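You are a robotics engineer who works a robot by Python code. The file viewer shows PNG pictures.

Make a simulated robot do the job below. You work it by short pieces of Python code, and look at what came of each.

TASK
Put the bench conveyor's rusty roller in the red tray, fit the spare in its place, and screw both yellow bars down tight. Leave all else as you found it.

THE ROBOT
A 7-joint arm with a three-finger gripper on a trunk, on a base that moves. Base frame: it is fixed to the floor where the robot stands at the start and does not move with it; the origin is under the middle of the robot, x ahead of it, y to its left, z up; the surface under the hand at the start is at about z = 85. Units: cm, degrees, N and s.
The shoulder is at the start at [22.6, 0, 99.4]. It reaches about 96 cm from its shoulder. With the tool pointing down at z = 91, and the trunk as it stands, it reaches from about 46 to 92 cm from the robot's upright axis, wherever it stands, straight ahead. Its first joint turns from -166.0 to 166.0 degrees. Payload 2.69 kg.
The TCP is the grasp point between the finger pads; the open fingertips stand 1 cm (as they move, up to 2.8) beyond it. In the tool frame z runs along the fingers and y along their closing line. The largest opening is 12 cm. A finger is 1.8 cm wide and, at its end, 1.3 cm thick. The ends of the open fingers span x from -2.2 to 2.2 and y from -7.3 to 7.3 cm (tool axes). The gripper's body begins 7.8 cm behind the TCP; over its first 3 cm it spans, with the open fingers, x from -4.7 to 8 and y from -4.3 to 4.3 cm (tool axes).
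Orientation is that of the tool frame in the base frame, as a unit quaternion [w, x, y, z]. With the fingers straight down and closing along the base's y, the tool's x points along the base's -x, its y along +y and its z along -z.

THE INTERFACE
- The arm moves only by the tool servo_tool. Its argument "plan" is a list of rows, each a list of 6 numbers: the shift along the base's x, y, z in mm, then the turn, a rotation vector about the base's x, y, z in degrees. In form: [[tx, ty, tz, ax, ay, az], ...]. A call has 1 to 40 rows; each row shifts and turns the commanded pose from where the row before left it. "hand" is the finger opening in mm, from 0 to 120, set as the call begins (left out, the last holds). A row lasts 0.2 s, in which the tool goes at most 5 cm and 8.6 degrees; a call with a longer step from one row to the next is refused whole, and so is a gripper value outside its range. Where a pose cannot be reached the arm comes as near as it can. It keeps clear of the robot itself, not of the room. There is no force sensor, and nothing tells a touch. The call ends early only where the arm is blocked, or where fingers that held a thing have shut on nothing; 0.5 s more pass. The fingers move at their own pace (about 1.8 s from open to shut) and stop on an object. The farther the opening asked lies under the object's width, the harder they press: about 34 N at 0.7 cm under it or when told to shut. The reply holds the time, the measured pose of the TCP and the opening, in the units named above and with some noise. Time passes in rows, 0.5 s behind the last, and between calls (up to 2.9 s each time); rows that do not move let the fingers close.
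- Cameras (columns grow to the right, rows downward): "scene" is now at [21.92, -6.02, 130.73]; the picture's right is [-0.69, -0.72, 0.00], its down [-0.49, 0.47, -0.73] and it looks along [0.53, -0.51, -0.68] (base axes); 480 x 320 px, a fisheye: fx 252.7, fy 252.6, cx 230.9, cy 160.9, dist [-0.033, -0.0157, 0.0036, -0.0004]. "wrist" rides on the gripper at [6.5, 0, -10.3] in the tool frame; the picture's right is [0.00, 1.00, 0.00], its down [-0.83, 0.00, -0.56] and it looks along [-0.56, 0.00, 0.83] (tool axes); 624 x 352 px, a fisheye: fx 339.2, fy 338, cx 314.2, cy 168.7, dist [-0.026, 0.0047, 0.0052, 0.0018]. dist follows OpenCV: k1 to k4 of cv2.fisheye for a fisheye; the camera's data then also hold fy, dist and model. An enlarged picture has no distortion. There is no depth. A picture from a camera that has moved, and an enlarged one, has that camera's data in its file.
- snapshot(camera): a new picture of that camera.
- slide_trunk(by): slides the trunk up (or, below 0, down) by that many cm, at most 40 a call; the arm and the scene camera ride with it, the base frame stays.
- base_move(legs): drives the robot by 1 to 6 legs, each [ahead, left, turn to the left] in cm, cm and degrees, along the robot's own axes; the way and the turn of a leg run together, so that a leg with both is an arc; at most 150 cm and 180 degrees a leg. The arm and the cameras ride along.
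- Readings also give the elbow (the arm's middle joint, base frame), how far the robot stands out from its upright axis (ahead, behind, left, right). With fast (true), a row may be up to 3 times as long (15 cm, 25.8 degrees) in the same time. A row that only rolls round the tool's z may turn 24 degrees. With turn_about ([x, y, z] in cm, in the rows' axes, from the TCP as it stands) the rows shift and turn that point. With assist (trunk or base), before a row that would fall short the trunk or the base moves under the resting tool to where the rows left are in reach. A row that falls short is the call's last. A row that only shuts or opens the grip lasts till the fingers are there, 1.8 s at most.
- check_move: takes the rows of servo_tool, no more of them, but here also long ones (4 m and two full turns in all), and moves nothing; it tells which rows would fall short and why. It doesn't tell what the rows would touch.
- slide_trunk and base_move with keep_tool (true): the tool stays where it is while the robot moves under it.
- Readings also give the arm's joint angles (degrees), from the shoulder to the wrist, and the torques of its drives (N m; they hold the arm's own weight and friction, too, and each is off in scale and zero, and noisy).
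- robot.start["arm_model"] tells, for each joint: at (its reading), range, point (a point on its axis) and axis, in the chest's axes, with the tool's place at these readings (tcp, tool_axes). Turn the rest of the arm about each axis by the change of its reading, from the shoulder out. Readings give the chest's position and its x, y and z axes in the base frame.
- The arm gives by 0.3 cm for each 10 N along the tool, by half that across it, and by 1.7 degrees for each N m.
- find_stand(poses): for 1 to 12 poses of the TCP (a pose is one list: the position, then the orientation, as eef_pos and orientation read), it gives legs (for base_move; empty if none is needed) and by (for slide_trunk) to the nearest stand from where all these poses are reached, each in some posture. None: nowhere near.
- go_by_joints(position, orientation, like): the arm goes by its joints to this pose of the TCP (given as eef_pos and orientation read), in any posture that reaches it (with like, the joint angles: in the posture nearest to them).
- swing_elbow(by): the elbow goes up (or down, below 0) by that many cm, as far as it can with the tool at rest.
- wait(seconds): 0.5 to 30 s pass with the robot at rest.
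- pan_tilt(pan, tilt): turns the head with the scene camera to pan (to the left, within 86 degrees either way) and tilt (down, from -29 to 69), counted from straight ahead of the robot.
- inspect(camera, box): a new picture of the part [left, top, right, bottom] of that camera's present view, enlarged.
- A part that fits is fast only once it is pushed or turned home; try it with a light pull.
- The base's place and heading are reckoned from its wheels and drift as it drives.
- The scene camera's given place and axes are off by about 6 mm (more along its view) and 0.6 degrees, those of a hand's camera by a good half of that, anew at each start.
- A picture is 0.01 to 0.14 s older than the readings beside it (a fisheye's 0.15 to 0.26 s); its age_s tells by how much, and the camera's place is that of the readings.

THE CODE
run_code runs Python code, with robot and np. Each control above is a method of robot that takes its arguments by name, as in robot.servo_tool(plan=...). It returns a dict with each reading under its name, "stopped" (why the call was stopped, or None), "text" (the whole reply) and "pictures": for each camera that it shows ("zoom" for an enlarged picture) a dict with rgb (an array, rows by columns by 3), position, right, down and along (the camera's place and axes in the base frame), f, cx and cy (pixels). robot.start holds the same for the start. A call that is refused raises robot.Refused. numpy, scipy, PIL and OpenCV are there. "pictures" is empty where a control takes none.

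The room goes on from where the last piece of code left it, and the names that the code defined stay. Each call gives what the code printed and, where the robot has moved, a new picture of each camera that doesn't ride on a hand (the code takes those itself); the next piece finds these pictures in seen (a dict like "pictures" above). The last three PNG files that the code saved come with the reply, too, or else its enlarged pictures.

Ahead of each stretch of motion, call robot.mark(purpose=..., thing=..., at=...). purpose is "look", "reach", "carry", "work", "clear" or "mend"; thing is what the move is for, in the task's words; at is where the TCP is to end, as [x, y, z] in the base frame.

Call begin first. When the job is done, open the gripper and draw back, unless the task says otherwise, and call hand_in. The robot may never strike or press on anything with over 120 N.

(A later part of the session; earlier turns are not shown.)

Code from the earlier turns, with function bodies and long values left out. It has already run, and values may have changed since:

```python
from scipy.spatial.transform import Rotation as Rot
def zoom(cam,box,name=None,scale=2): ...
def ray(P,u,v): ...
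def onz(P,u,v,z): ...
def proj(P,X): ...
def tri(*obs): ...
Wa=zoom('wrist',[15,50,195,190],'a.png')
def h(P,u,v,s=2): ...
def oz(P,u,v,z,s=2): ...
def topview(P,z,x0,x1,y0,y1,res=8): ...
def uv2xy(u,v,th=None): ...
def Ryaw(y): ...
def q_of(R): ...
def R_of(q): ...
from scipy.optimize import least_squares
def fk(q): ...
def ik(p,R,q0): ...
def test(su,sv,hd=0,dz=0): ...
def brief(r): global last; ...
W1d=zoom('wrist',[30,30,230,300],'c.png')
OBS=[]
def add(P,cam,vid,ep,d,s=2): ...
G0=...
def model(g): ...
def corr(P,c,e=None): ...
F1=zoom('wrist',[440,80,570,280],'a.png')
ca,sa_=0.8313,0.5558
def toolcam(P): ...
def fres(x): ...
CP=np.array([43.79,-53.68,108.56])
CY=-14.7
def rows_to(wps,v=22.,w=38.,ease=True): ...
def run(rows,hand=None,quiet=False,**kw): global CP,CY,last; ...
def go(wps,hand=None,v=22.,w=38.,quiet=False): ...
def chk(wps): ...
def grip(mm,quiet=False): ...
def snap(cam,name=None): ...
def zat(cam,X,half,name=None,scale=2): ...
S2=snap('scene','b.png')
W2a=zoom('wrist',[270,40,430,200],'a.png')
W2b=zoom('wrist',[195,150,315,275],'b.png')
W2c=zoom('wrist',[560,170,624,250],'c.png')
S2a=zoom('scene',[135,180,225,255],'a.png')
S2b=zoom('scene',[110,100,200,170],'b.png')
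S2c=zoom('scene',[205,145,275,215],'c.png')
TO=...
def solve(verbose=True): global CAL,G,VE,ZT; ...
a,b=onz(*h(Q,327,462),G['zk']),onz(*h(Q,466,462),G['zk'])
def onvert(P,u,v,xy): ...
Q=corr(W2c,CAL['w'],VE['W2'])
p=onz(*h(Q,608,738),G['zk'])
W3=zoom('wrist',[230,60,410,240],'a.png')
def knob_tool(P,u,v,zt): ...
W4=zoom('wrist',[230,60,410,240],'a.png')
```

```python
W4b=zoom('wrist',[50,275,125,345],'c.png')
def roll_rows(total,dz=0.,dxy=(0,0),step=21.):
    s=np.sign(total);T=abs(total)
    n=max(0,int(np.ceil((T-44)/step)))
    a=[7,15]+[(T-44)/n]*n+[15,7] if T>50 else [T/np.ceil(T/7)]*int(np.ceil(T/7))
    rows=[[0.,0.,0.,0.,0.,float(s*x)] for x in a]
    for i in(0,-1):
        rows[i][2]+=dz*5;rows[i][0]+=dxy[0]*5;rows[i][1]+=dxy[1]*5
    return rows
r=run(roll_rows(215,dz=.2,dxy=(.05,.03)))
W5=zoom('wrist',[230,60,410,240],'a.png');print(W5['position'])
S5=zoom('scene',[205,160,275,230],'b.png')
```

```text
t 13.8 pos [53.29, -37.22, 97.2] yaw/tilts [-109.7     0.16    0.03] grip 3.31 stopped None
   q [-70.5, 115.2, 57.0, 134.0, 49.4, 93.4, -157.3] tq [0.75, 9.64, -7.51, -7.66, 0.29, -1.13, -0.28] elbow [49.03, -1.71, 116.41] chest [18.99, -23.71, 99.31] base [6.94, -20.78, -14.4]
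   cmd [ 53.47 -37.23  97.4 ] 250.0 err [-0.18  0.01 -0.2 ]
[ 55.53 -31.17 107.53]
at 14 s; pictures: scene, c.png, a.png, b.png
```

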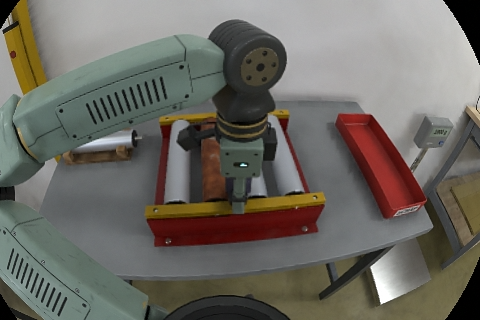

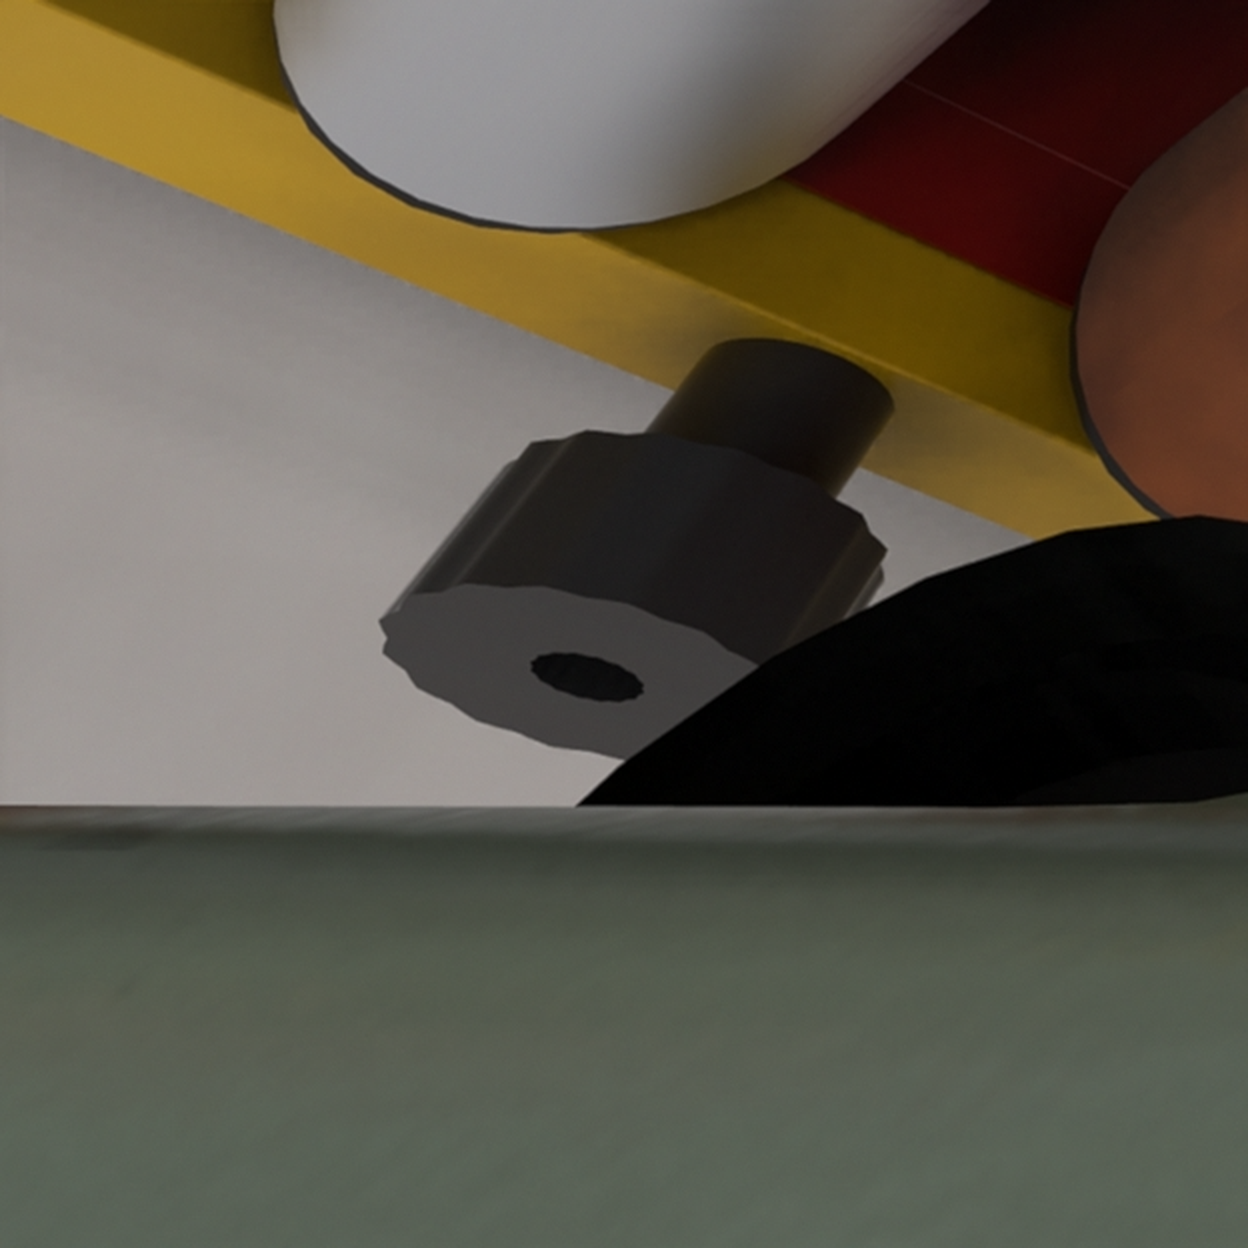

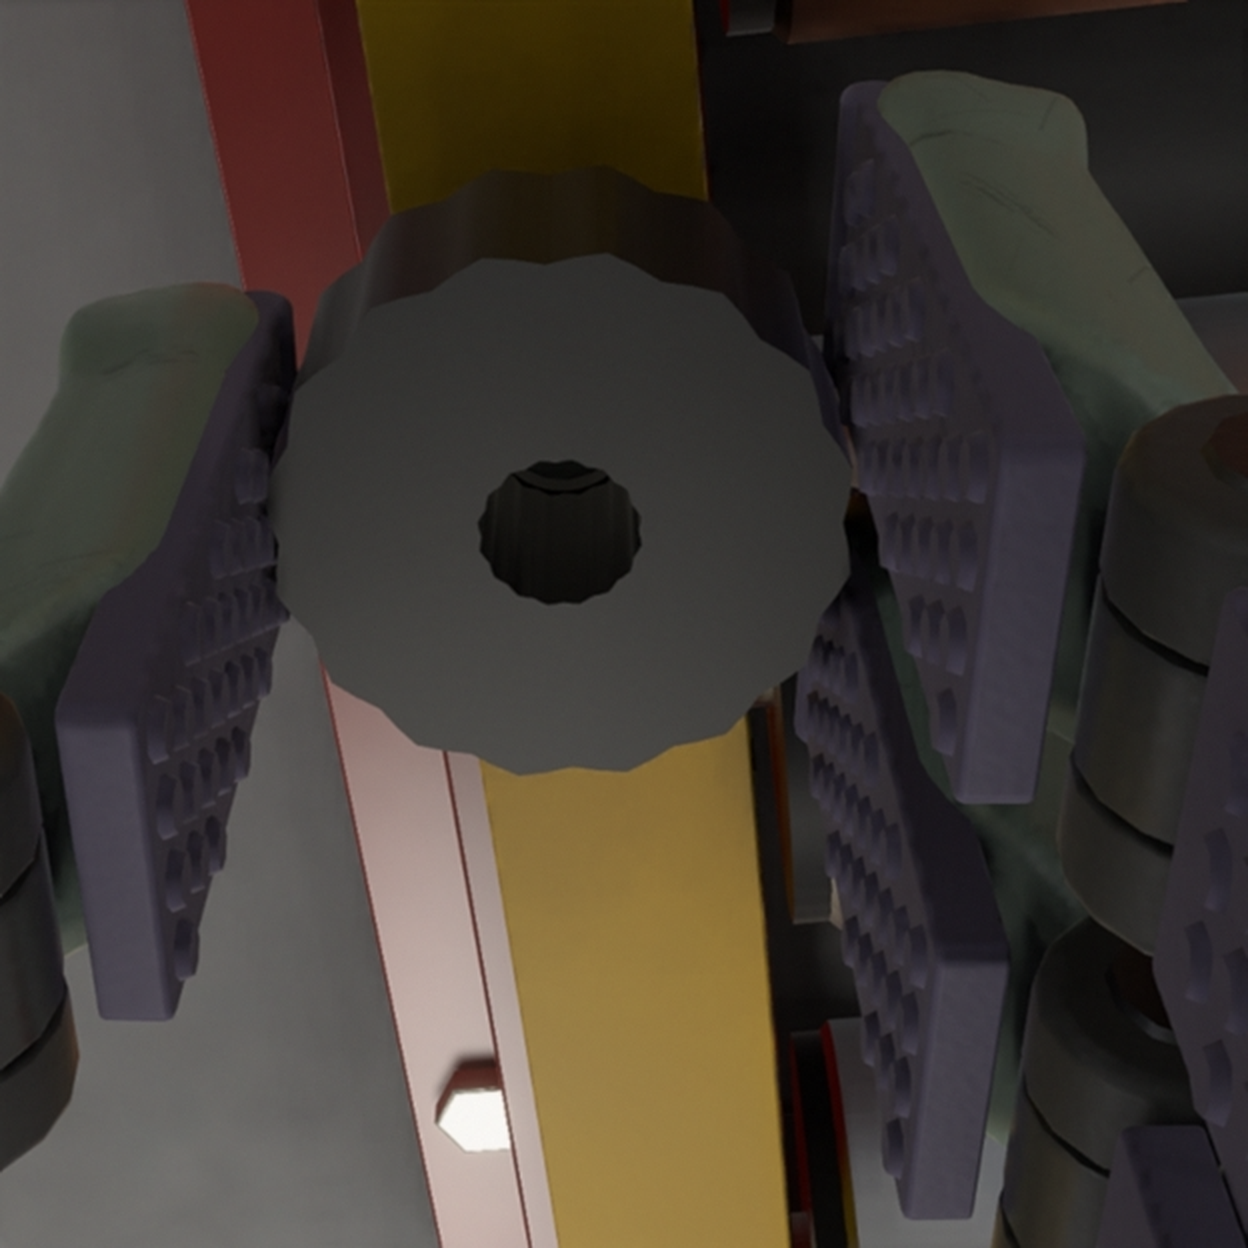

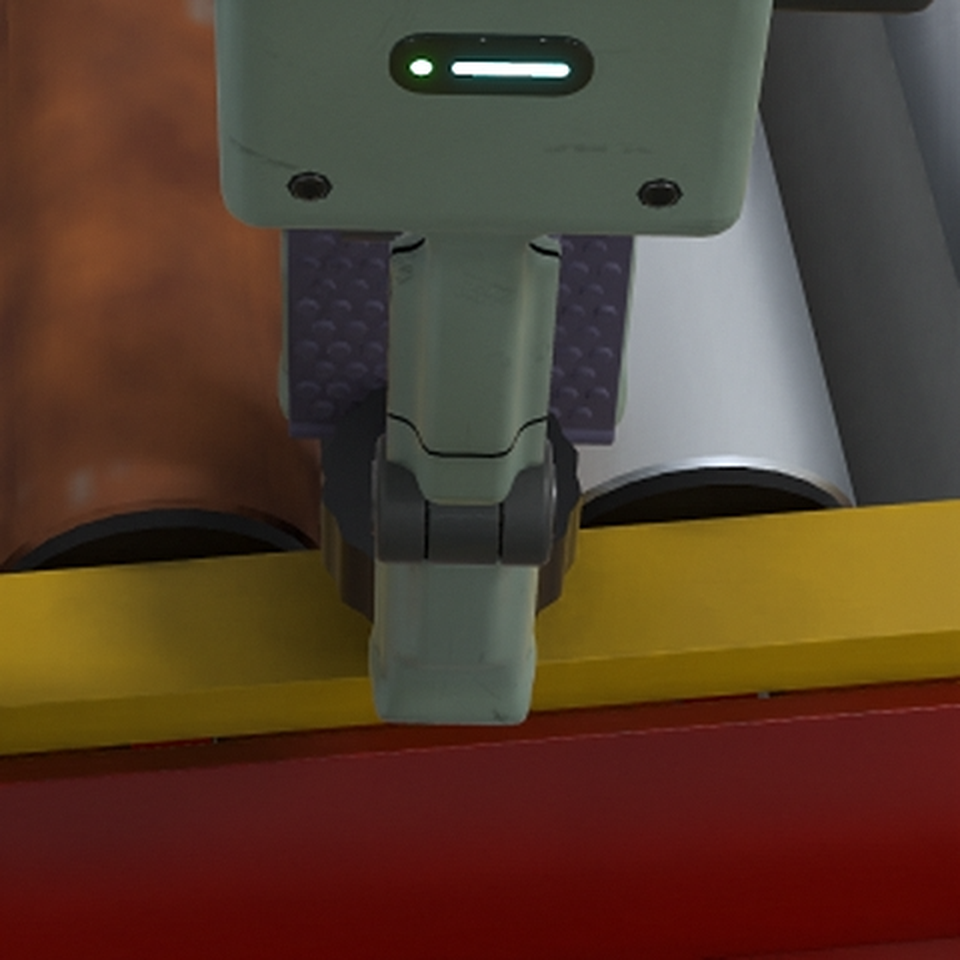

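```python
def tcp_cam(P=None):
    P=P or snap('wrist');al,dn=np.array(P['along']),np.array(P['down'])
    x=-sa_*al-ca*dn;z=ca*al-sa_*dn
    return np.array(P['position'])-6.46*x+10.32*z,np.degrees(np.arctan2(-x[1],-x[0])),np.degrees(z[:2])
def jac(r):
    q=np.array(r['joint angles']);C=np.array(r['chest axes']).T
    if C[1,0]>0: C=C.T
    p,R,_=fk(q);J=np.zeros((6,7))
    for i in range(7):
        q2=q.copy();q2[i]+=.01;p2,R2,_=fk(q2)
        J[:3,i]=C@(p2-p)/100/np.radians(.01);J[3:,i]=C@Rot.from_matrix(R2@np.linalg.inv(R)).as_rotvec()/np.radians(.01)
    return J
def force(r,r0):
    J=jac(r);d=np.array(r['joint torques'])-np.array(r0['joint torques'])
    F,*_=np.linalg.lstsq(J[:3].T,d,rcond=None);return F.round(1),(d-J[:3].T@F).round(2)
def led(Z):
    g=Z['rgb'].astype(float);m=(g.min(2)>225)&(np.arange(480)[:,None]<80)&(np.arange(480)[None]<380);ys,xs=np.nonzero(m);return round(xs.mean(),2),round(ys.mean(),2)
BOXN=[205,160,275,230]
rg=last;print('gripped',tcp_cam(),led(S5))
r0=grip(46);print('free',tcp_cam(),led(zoom('scene',BOXN)),'force',force(rg,r0))
r1=run(roll_rows(-335,dz=-.1,dxy=(-.05,-.02)));print(tcp_cam())
r2=grip(24);print(tcp_cam(),force(r2,r1))
Wg=zoom('wrist',[230,60,410,240],'a.png',1)
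r3=run(roll_rows(335,dz=.25));Z=zoom('scene',BOXN,'b.png',1);print(tcp_cam(),led(Z),force(r3,r0))
Wg=zoom('wrist',[230,60,410,240],'c.png',1)
```

```text
gripped (array([ 53.36219042, -37.24438655,  97.20448302]), np.float64(-109.57989771405157), array([-0.01734515,  0.06391516])) (np.float64(247.91), np.float64(33.98))
t 14.5 pos [53.24, -37.29, 97.44] yaw/tilts [-109.79    0.07    0.09] grip 4.58 stopped None
   q [-70.0, 114.8, 56.9, 134.0, 49.6, 93.7, -157.6] tq [0.01, 9.61, -7.07, -5.86, 0.08, 0.0, -0.2] elbow [48.89, -1.49, 116.46] chest [18.89, -23.77, 99.49] base [6.94, -20.78, -14.4]
   cmd [ 53.47 -37.23  97.4 ] 250.0 err [-0.23 -0.06  0.04]
free (array([ 53.43092845, -37.47292485,  97.34957203]), np.float64(-109.58521810080137), array([ 0.03510283, -0.09340129])) (np.float64(258.88), np.float64(30.34)) force (array([ 2.9, -4.4,  1.3]), array([-0.04,  0.01,  0.3 , -0.31, -0.42, -0.05, -0.08]))
t 18.6 pos [53.23, -37.26, 97.4] yaw/tilts [-85.06   0.08  -0.08] grip 4.58 stopped None
   q [-59.7, 100.9, 52.8, 133.9, 55.0, 107.3, 167.1] tq [0.44, 11.92, -6.7, -4.57, 0.1, -0.04, -0.27] elbow [54.9, -3.65, 108.06] chest [18.87, -23.75, 99.43] base [6.94, -20.78, -14.4]
   cmd [ 53.42 -37.25  97.3 ] -85.0 err [-0.19 -0.01  0.1 ]
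(array([ 53.30429847, -37.4117826 ,  97.34492363]), np.float64(-84.76633782757897), array([-0.02761599, -0.04798751]))
t 19.8 pos [53.22, -37.27, 97.4] yaw/tilts [-85.06   0.    -0.  ] grip 3.29 stopped None
   q [-59.7, 100.9, 52.8, 134.0, 54.9, 107.3, 167.1] tq [0.23, 11.19, -6.92, -5.11, 0.05, 0.03, -0.19] elbow [55.3, -3.41, 108.13] chest [18.89, -23.75, 99.43] base [6.94, -20.78, -14.4]
   cmd [ 53.42 -37.25  97.3 ] -85.0 err [-0.2  -0.02  0.1 ]
(array([ 53.29333748, -37.41680511,  97.34259943]), np.float64(-84.80285324751594), array([-0.01008749, -0.01938202])) (array([0.9, 0.1, 0.4]), array([-0.09, -0.79, -0.12, -0.25, -0.25,  0.03,  0.08]))
t 23.8 pos [53.3, -37.44, 97.45] yaw/tilts [-109.95    0.09   -0.07] grip 3.29 stopped None
   q [-71.7, 117.1, 57.2, 133.9, 48.3, 91.7, -155.7] tq [0.73, 9.31, -6.44, -6.83, 0.64, -0.43, -0.28] elbow [47.92, -1.86, 117.47] chest [18.88, -23.74, 99.47] base [6.94, -20.78, -14.4]
   cmd [ 53.42 -37.25  97.55] 250.0 err [-0.12 -0.19 -0.1 ]
(array([ 53.31131947, -37.48667694,  97.40351723]), np.float64(-109.61208877034055), array([-0.11423862, -0.17763926])) (np.float64(248.91), np.float64(29.16)) (array([ 3.5, -3.1, -2.5]), array([ 0.34, -0.18,  0.28, -0.32, -0.21,  0.37, -0.08]))
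at 24 s; pictures: scene, a.png, b.png, c.png
```

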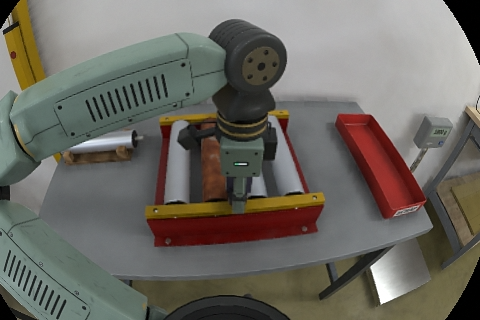

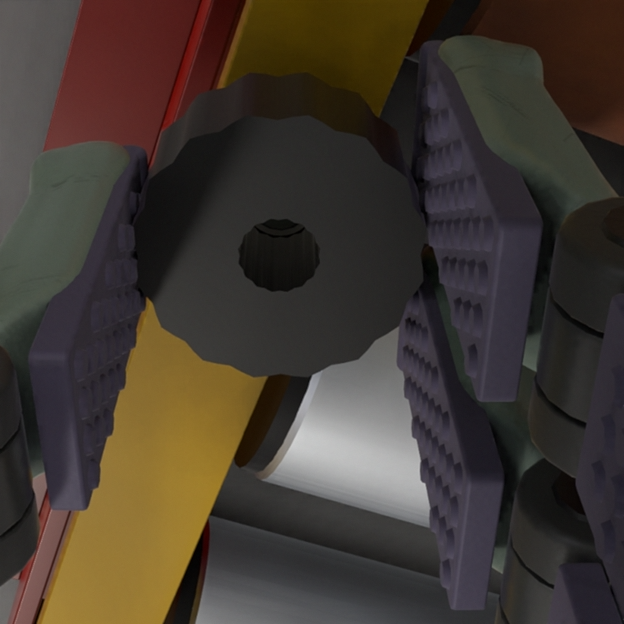

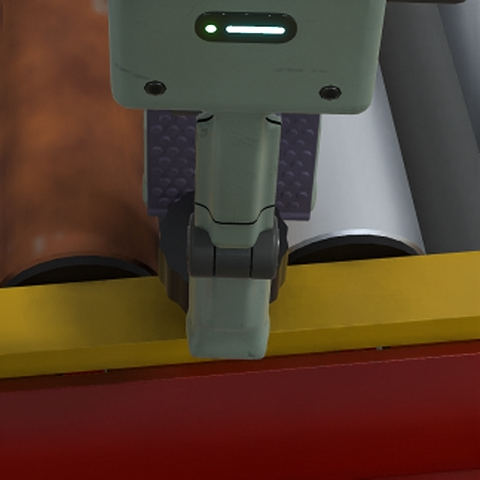

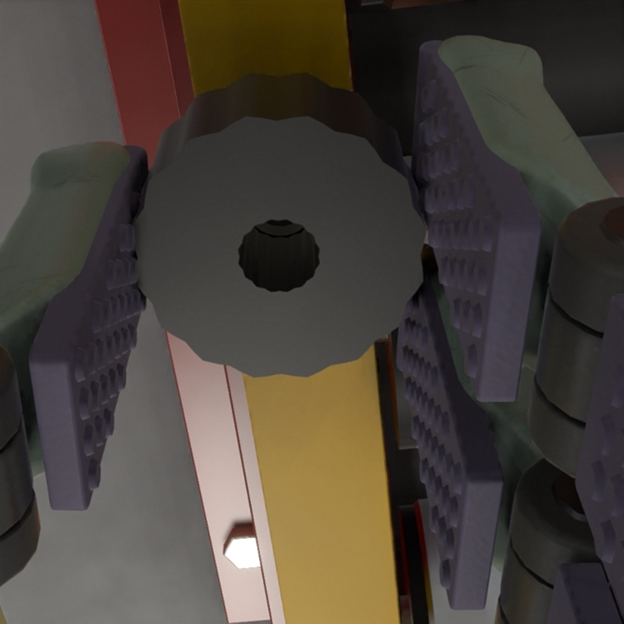

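```python
turned={'n':670.,'f':0.}
zs=97.3
def stroke_off(key,zs,T,box=None):
    r1=run([[0.]*6]+roll_rows(-T,dz=zs-CP[2]),hand=46,quiet=True)
    r2=grip(24,quiet=True);a=tcp_cam()[0]
    r3=run(roll_rows(T,dz=.42),quiet=True);b=tcp_cam()[0];turned[key]+=T
    Z=zoom('scene',box or BOXN,'b.png',1);zoom('wrist',[230,60,410,240],'c.png',1)
    print(turned[key],'start',a.round(2),'end',b.round(2),'rise',round(b[2]-a[2],2),round(r3['eef_pos'][2]-r2['eef_pos'][2],2),'grip',r3['grip_width'],'led',led(Z) if key=='n' else '','tq',r3['joint torques'],'q7',r2['joint angles'][6],r3['joint angles'][6])
    return (b[2]-a[2]+r3['eef_pos'][2]-r2['eef_pos'][2])/2
for i in range(2):
    zs+=.1
    if stroke_off('n',zs,335)>.26: break
```

```text
1005.0 start [ 53.32 -37.44  97.55] end [ 53.27 -37.4   97.6 ] rise 0.05 0.15 grip 3.3 led (np.float64(256.52), np.float64(28.94)) tq [0.05, 9.97, -8.89, -9.0, 0.63, -0.69, -0.3] q7 166.0 -157.1
1340.0 start [ 53.26 -37.34  97.51] end [ 53.25 -37.42  97.7 ] rise 0.19 0.07 grip 3.35 led (np.float64(243.26), np.float64(24.12)) tq [-0.36, 9.6, -7.75, -8.31, 0.76, -0.23, -0.27] q7 166.9 -155.5
at 43 s; pictures: scene, b.png, c.png
```

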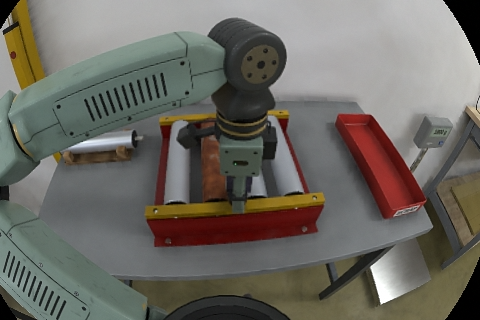

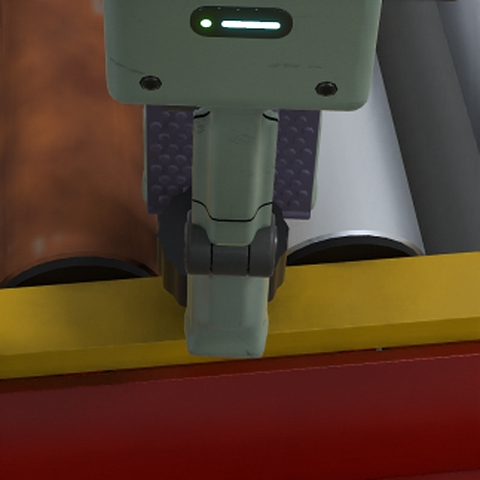

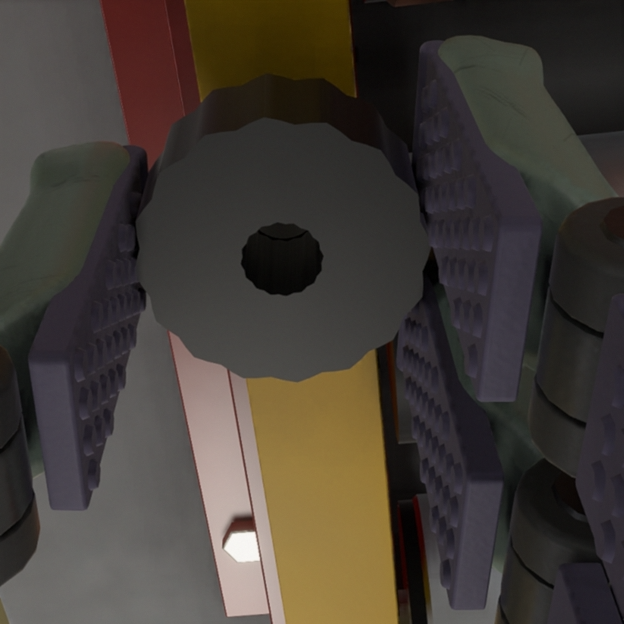

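```python
for i in range(3):
    zs+=.115
    if stroke_off('n',zs,335)>.24: break
```

```text
1675.0 start [ 53.35 -37.42  97.57] end [ 53.3  -37.4   98.12] rise 0.55 0.52 grip 3.33 led (np.float64(256.75), np.float64(12.39)) tq [-0.19, 9.82, -7.04, -6.3, 0.37, -0.19, -0.23] q7 166.2 -156.9
at 53 s; pictures: scene, b.png, c.png
```

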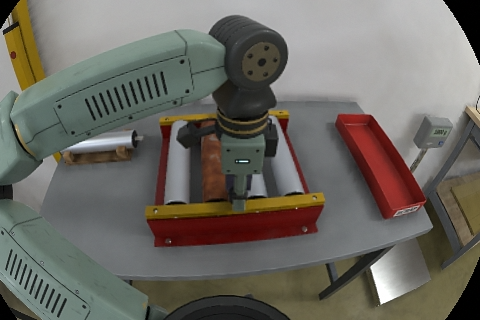

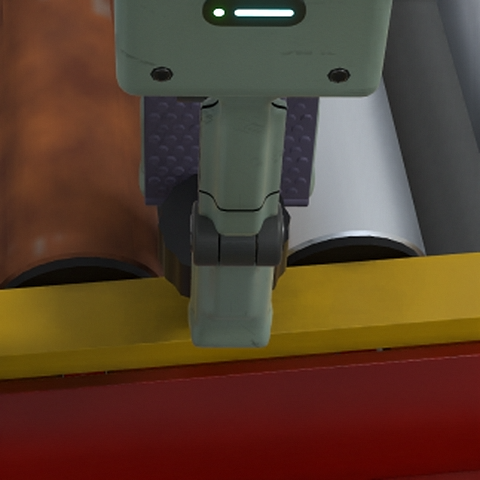

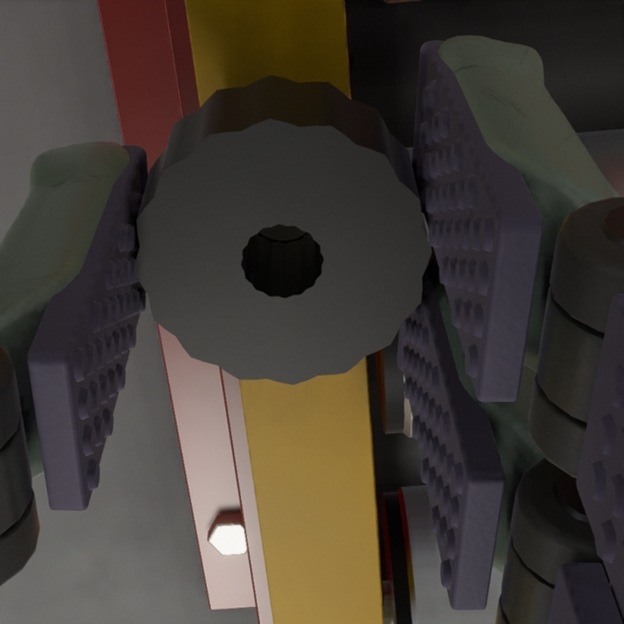

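```python
def C(a,b,z): return np.r_[uv2xy(a,b,G['th'])+[G['cx'],G['cy']],z]
def toC(X): return np.r_[uv2xy(X[0]-G['cx'],X[1]-G['cy'],-G['th']),X[2]].round(2)
add(W4b,'w','W4',1,{'fk':(587,677)})
solve()
Q=corr(W1d,CAL['w'],VE['W1']);QS=corr(S2,CAL['s'])
for w,s in[((787,247),(1166,629)),((262,242),(1279,601)),((1034,1064),(1016,342)),((735,1064),(1114,343))]:
    X,e=tri(h(Q,*w),h(QS,*s,3));print('tray rim',toC(X),e)
Q=corr(S2a,CAL['s'],VE['S2']);print('table z',onvert(*h(Q,234,774),model(G)['flL']))
for p in[(80,788),(1298,680),(1068,305)]:print('table',toC(onz(*h(QS,*p,3),85.2)))
PKN=C(-10,-25,89.3);print(PKN)
robot.mark(purpose='carry',thing="near yellow bar's knob",at=PKN.tolist())
r=go([(CP+[0,0,2.6],250),(C(-13.2,-3,101.5),250),(C(-10.3,-22,101),250),(C(-10,-25,98),250),(C(-10,-25,90.6),250)],v=16)
W6=snap('wrist','a.png');S6=zat('scene',CP-[0,0,3],35,'b.png');S6b=zat('scene',C(-G['D'],0,93.5),30,'c.png')
```

```text
{'cx': (66.62, 0.1), 'cy': (-40.65, 0.07), 'th': (-14.73, 0.18), 'D': (13.74, 0.06), 'Lb': (16.9, 0.07), 'Hh': (14.93, 0.06), 'wb': (1.03, 0.01), 'zb': (93.19, 0.13), 'zk': (96.01, 0.12), 'Db': (16.44, 0.07), 'Lbo': (13.94, 0.06), 'zbo': (85.92, 0.15), 'Df': (17.39, 0.08), 'zf': (85.48, 0.15), 'Dr': (15.2, 0.07), 'zr': (91.99, 0.13), 'zto': (0.95, 0.08), 'ztc': (2.63, 0.12)}
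cal w [ 0.09  0.11  0.57 -0.22  0.1  -0.15] [0.04 0.05 0.08 0.06 0.11 0.15]
cal s [-0.63 -0.77 -0.42 -0.17  0.03 -0.48] drift [ 0.06  0.01 -0.4 ]
{'S0': [-0.0, -0.01, 0.02, -0.03, 0.04, -0.02], 'S1': [0.0, -0.01, -0.01, 0.01, -0.01, -0.0], 'S2': [0.0, 0.02, -0.01, 0.03, -0.01, 0.03], 'W0': [0.01, 0.03, 0.01, 0.01, 0.01, 0.01], 'W1': [0.08, 0.08, 0.03, -0.0, -0.04, 0.01], 'W2': [-0.06, 0.13, -0.07, 0.04, 0.01, 0.1], 'W4': [-0.02, -0.25, 0.01, -0.05, -0.0, -0.14]}
rms 0.39 [] tool [-0.2  0.4  0.2 -0.1  1.5  1.1 -0.3  0.1 -0.2  0.1]
nk [ 53.33 -37.15  96.01] fk [ 79.91 -44.14  96.01]
tray rim [-17.32 -34.91  88.87] [0.34, 0.34]
tray rim [-17.85 -47.79  90.16] [0.07, 0.07]
tray rim [ 16.99 -34.75  90.16] [0.05, 0.05]
tray rim [ 17.62 -48.38  89.79] [0.02, 0.02]
table z [ 54.08550814 -19.85280043  85.19726569]
table [-23.88  51.28  85.2 ]
table [-23.69 -51.19  85.2 ]
table [ 32.05 -51.52  85.2 ]
[ 50.58917134 -62.28178522  89.3       ]
t 54.6 pos [51.78, -54.87, 101.08] yaw/tilts [-110.46    0.28   -0.2 ] grip 3.33 stopped None
   q [-34.8, 123.3, 67.4, 115.2, 50.4, 93.1, -172.7] tq [0.13, 10.19, -8.01, -5.8, 0.17, -0.12, -0.23] elbow [57.52, -19.23, 120.24] chest [18.91, -23.78, 99.28] base [6.94, -20.78, -14.4]
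   cmd [ 50.59 -62.28  90.6 ] 250.0 err [ 1.19  7.41 10.48]
at 55 s; pictures: scene, a.png, b.png, c.png
```

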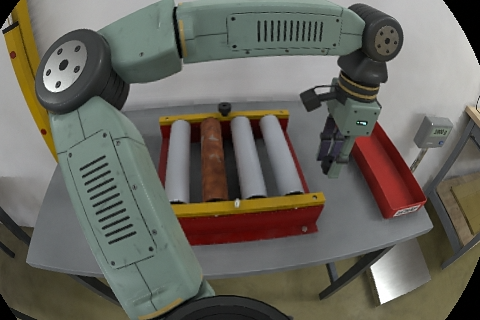

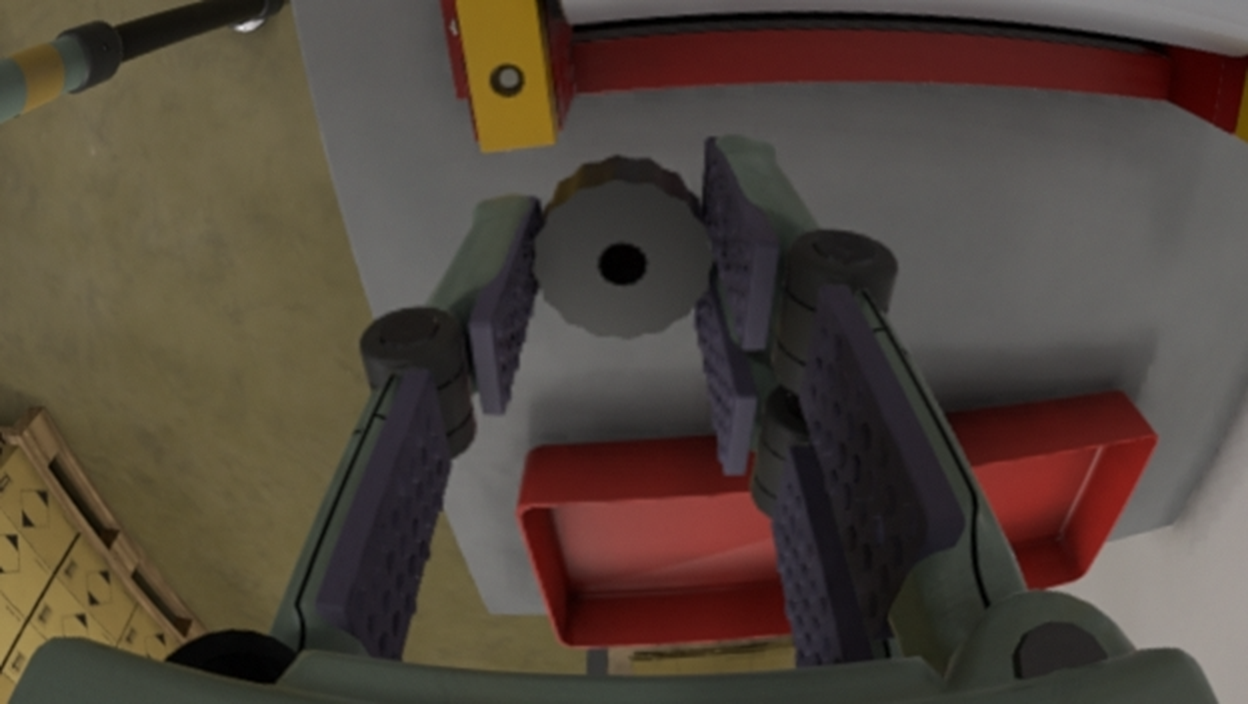

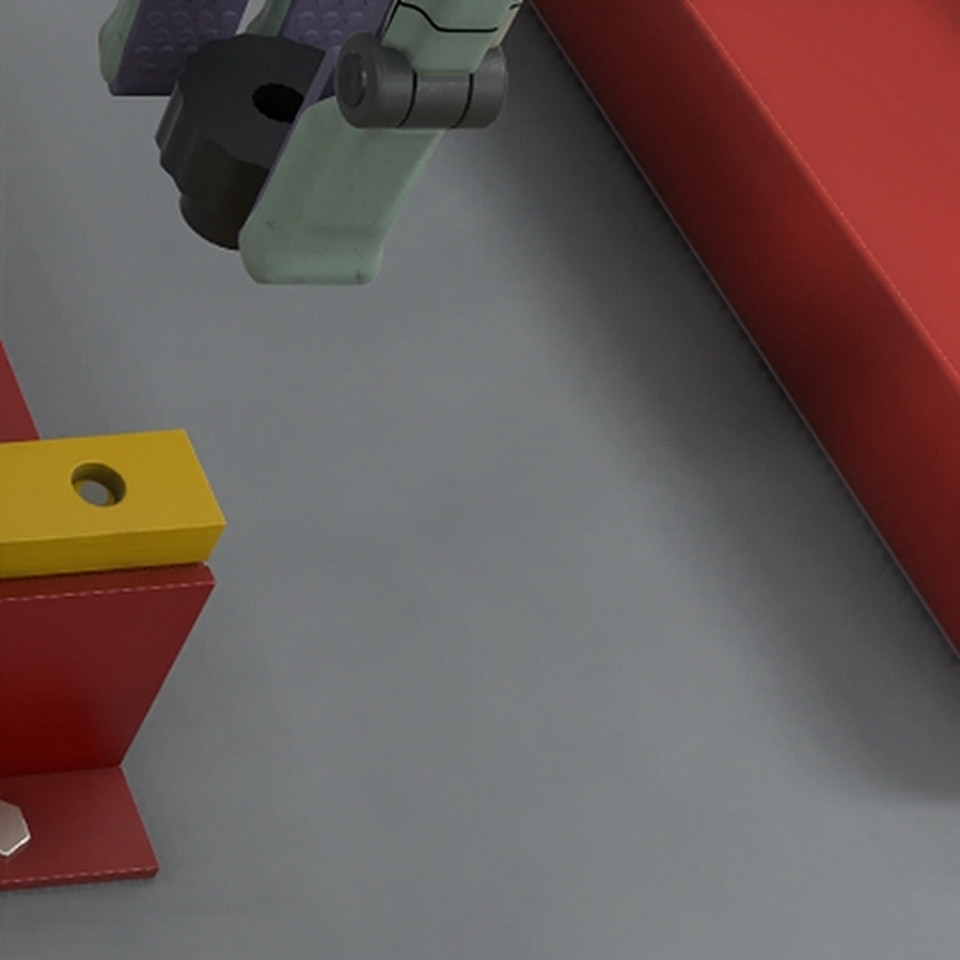

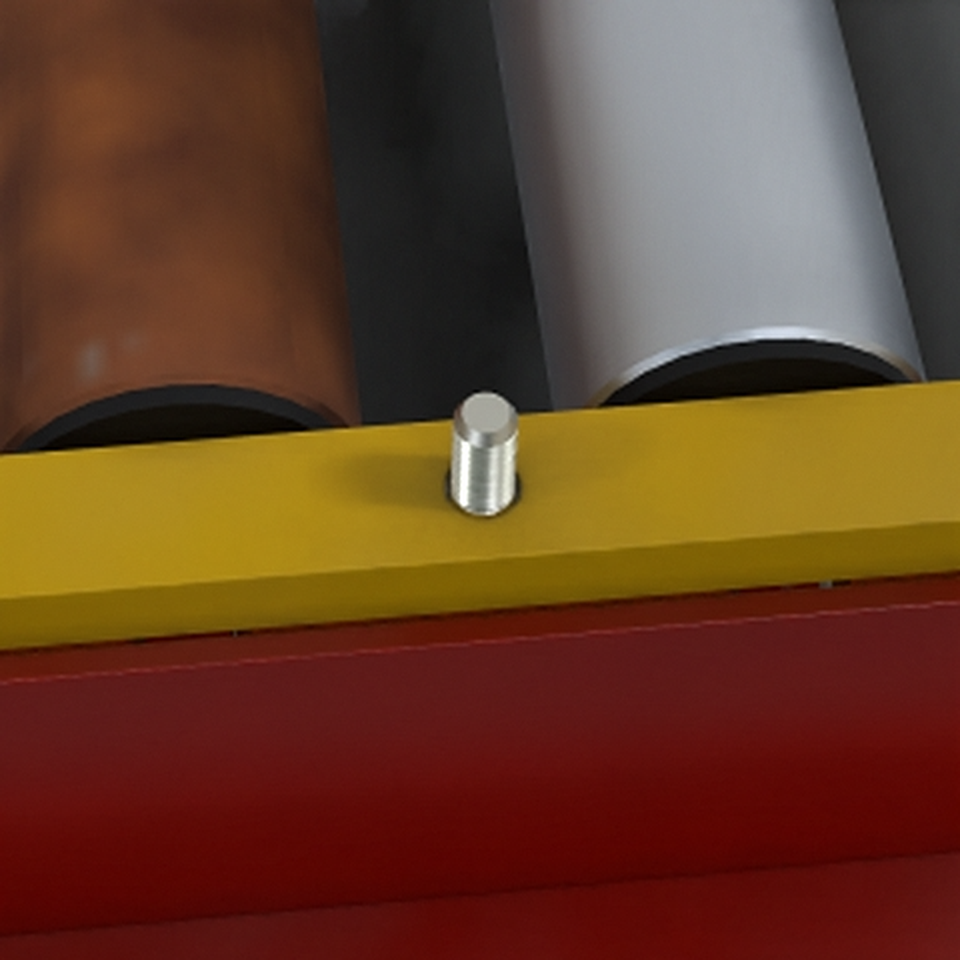

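```python
print(last['text']);print(tcp_cam())
save=(CP.copy(),CY);CP=np.array([53.42,-37.25,zs+.42])
G_=G
rows=rows_to([(CP+[0,0,2.6],250),(C(-13.2,-3,101.5),250),(C(-10.3,-22,101),250),(C(-10,-25,98),250),(C(-10,-25,90.6),250)],v=16)
print((CP+np.cumsum(np.array(rows)[:,:3],0)/10).round(2))
W6a=zoom('wrist',[205,0,305,100],'a.png')
W6b=zoom('wrist',[230,180,600,335],'b.png')
```

```text
time_s: 54.6
eef_pos: [51.78, -54.87, 101.08]
orientation: [0.0, 0.821, 0.57, -0.003]
grip_width: 3.33
joint angles: [-34.8, 123.3, 67.4, 115.2, 50.4, 93.1, -172.7]
joint torques: [0.13, 10.19, -8.01, -5.8, 0.17, -0.12, -0.23]
elbow: [57.52, -19.23, 120.24]
out of reach, approached as far as the arm can: row 8 (row 8: joint 2, 7 at its end (1 is at the shoulder); short by 1.1 cm and 1.0 degrees)
joints allow a turn about the tool's z of: [360.0, 0.0]
trunk travel left (down, up): [-57.1, 4.2]
robot x, y, heading: [6.94, -20.78, -14.4]
stands out: [57.9, 30.6, 30.6, 30.6]
chest position: [18.91, -23.78, 99.28]
chest axes: [[0.9676, -0.2525, 0.0002], [0.2525, 0.9676, -0.0003], [-0.0001, 0.0003, 1.0]]
head pan, tilt: [-6.1, 46.0]
(array([ 51.74345924, -54.93688605, 100.97211082]), np.float64(-110.16675154095374), array([-0.27563051, -0.29707174]))
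[[ 53.42 -37.25  99.09]
 [ 53.34 -37.94 100.84]
 [ 53.02 -40.85 101.48]
 [ 52.7  -43.85 101.4 ]
 [ 52.38 -46.86 101.33]
 [ 52.06 -49.86 101.25]
 [ 51.75 -52.87 101.17]
 [ 51.43 -55.87 101.09]
 [ 51.11 -58.87 101.01]
 [ 50.77 -61.12  99.17]
 [ 50.59 -62.28  96.64]
 [ 50.59 -62.28  93.62]
 [ 50.59 -62.28  91.51]
 [ 50.59 -62.28  90.6 ]]
at 55 s; pictures: a.png, b.png
```

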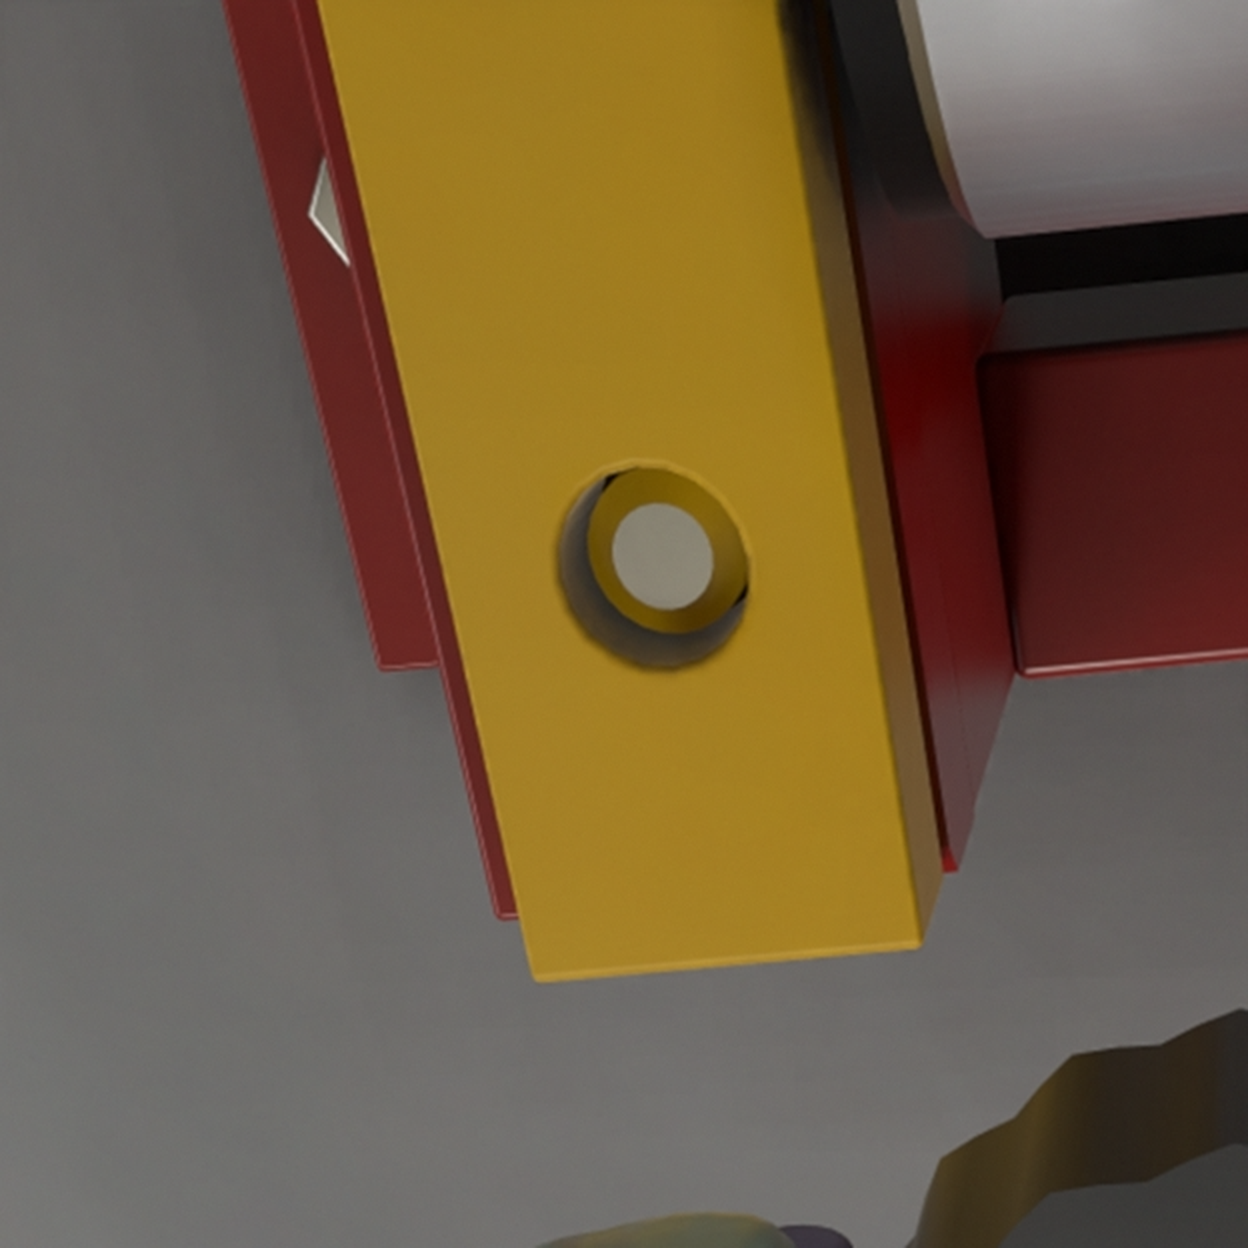

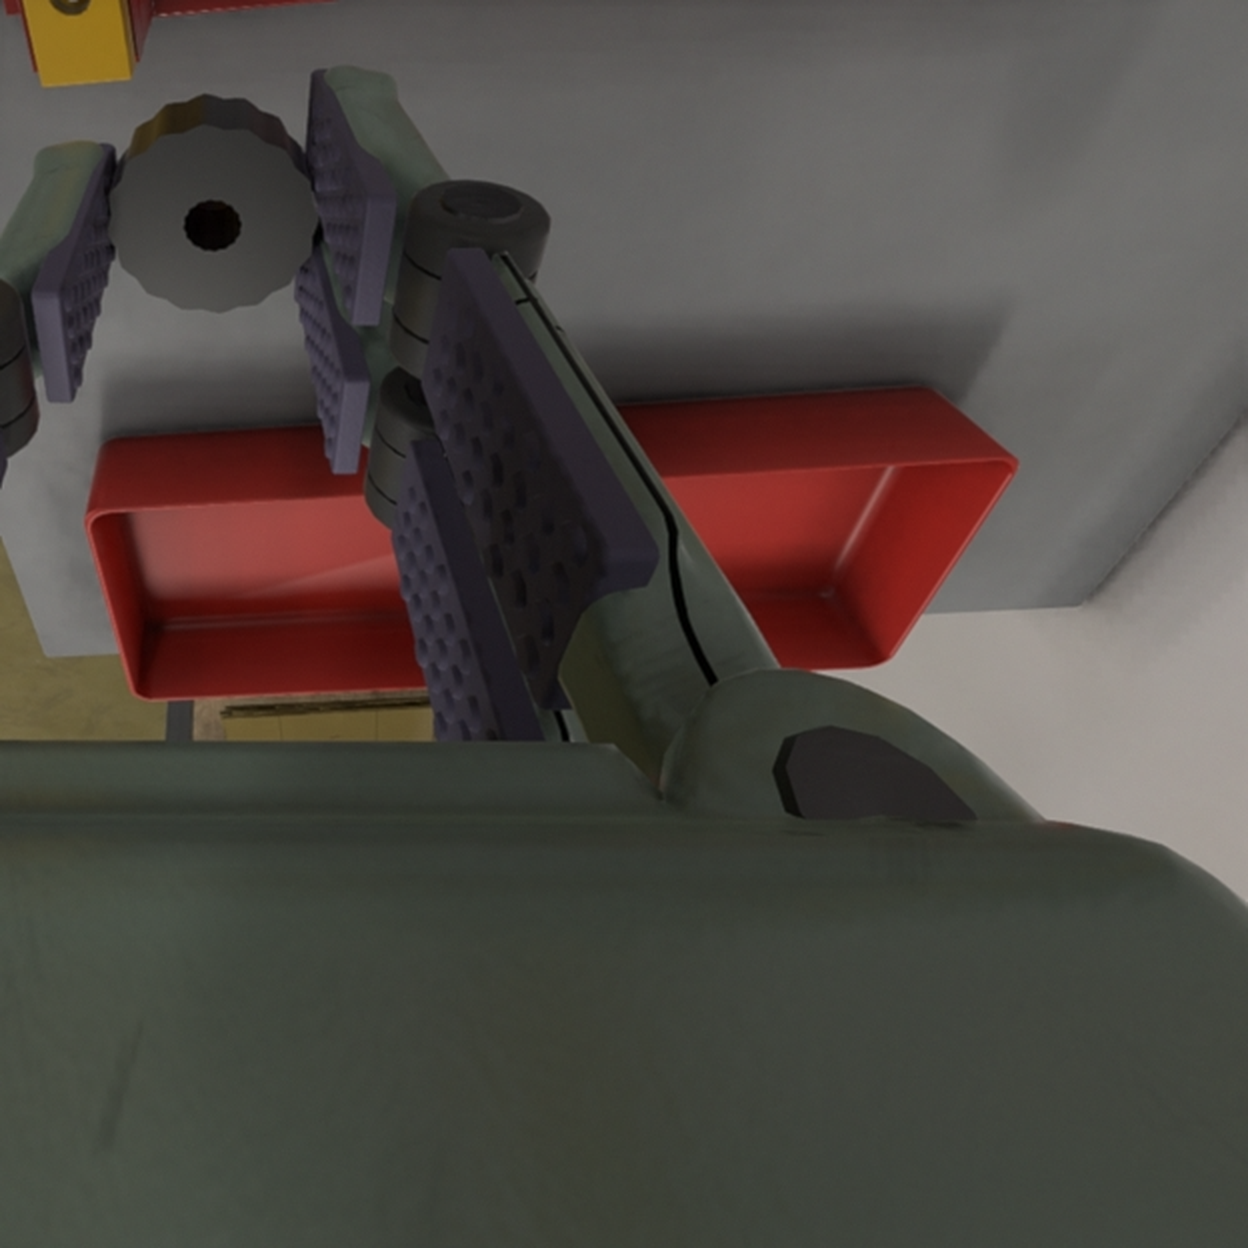

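```python
def run(rows,hand=None,quiet=False,check=True,**kw):
    global CP,CY,last
    if check and np.abs(rows).sum()>0:
        t=robot.check_move(plan=rows)['text']
        if 'every row is in reach' not in t: print(t);raise RuntimeError('not in reach; nothing moved')
    if hand is not None: kw['hand']=hand
    r=robot.servo_tool(plan=rows,**kw)
    a=np.array(rows).sum(0);CP=CP+a[:3]/10;CY+=a[5];last=r
    if not quiet or r['stopped']:
        brief(r);c=tcp_cam();print('   cmd',CP.round(2),round(CY,2),'err',(np.array(r['eef_pos'])-CP).round(2),'cam-tcp',c[0].round(2),round(c[1],2),c[2].round(2))
    if r['stopped'] or 'out of reach' in r['text']: print(r['text']);raise RuntimeError('stopped')
    return r
CP=np.array([51.43,-55.87,101.09]);CY=250.
PKN=C(-10,-26,89.3)
robot.mark(purpose='carry',thing="near yellow bar's knob",at=PKN.tolist())
r=go([(C(-10.2,-24,100.3),228),(C(-10,-26,97),218),(C(-10,-26,90.6),205)],v=16)
S7=zat('scene',CP-[0,0,3],30,'b.png');W7=zoom('wrist',[230,60,410,240],'a.png')
```

```text
t 56.8 pos [50.53, -62.36, 90.57] yaw/tilts [-155.51    0.14    0.09] grip 3.33 stopped None
   q [-17.2, 109.0, 78.9, 114.8, 68.0, 91.6, -139.0] tq [0.41, 14.44, -9.63, -3.86, 0.07, -0.02, -0.27] elbow [62.48, -28.35, 111.88] chest [18.93, -23.82, 99.32] base [6.94, -20.78, -14.4]
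   cmd [ 50.33 -63.25  90.6 ] 205.0 err [ 0.2   0.89 -0.03] cam-tcp [ 50.45 -62.29  90.52] -155.31 [-0.14  0.05]
at 57 s; pictures: scene, b.png, a.png
```

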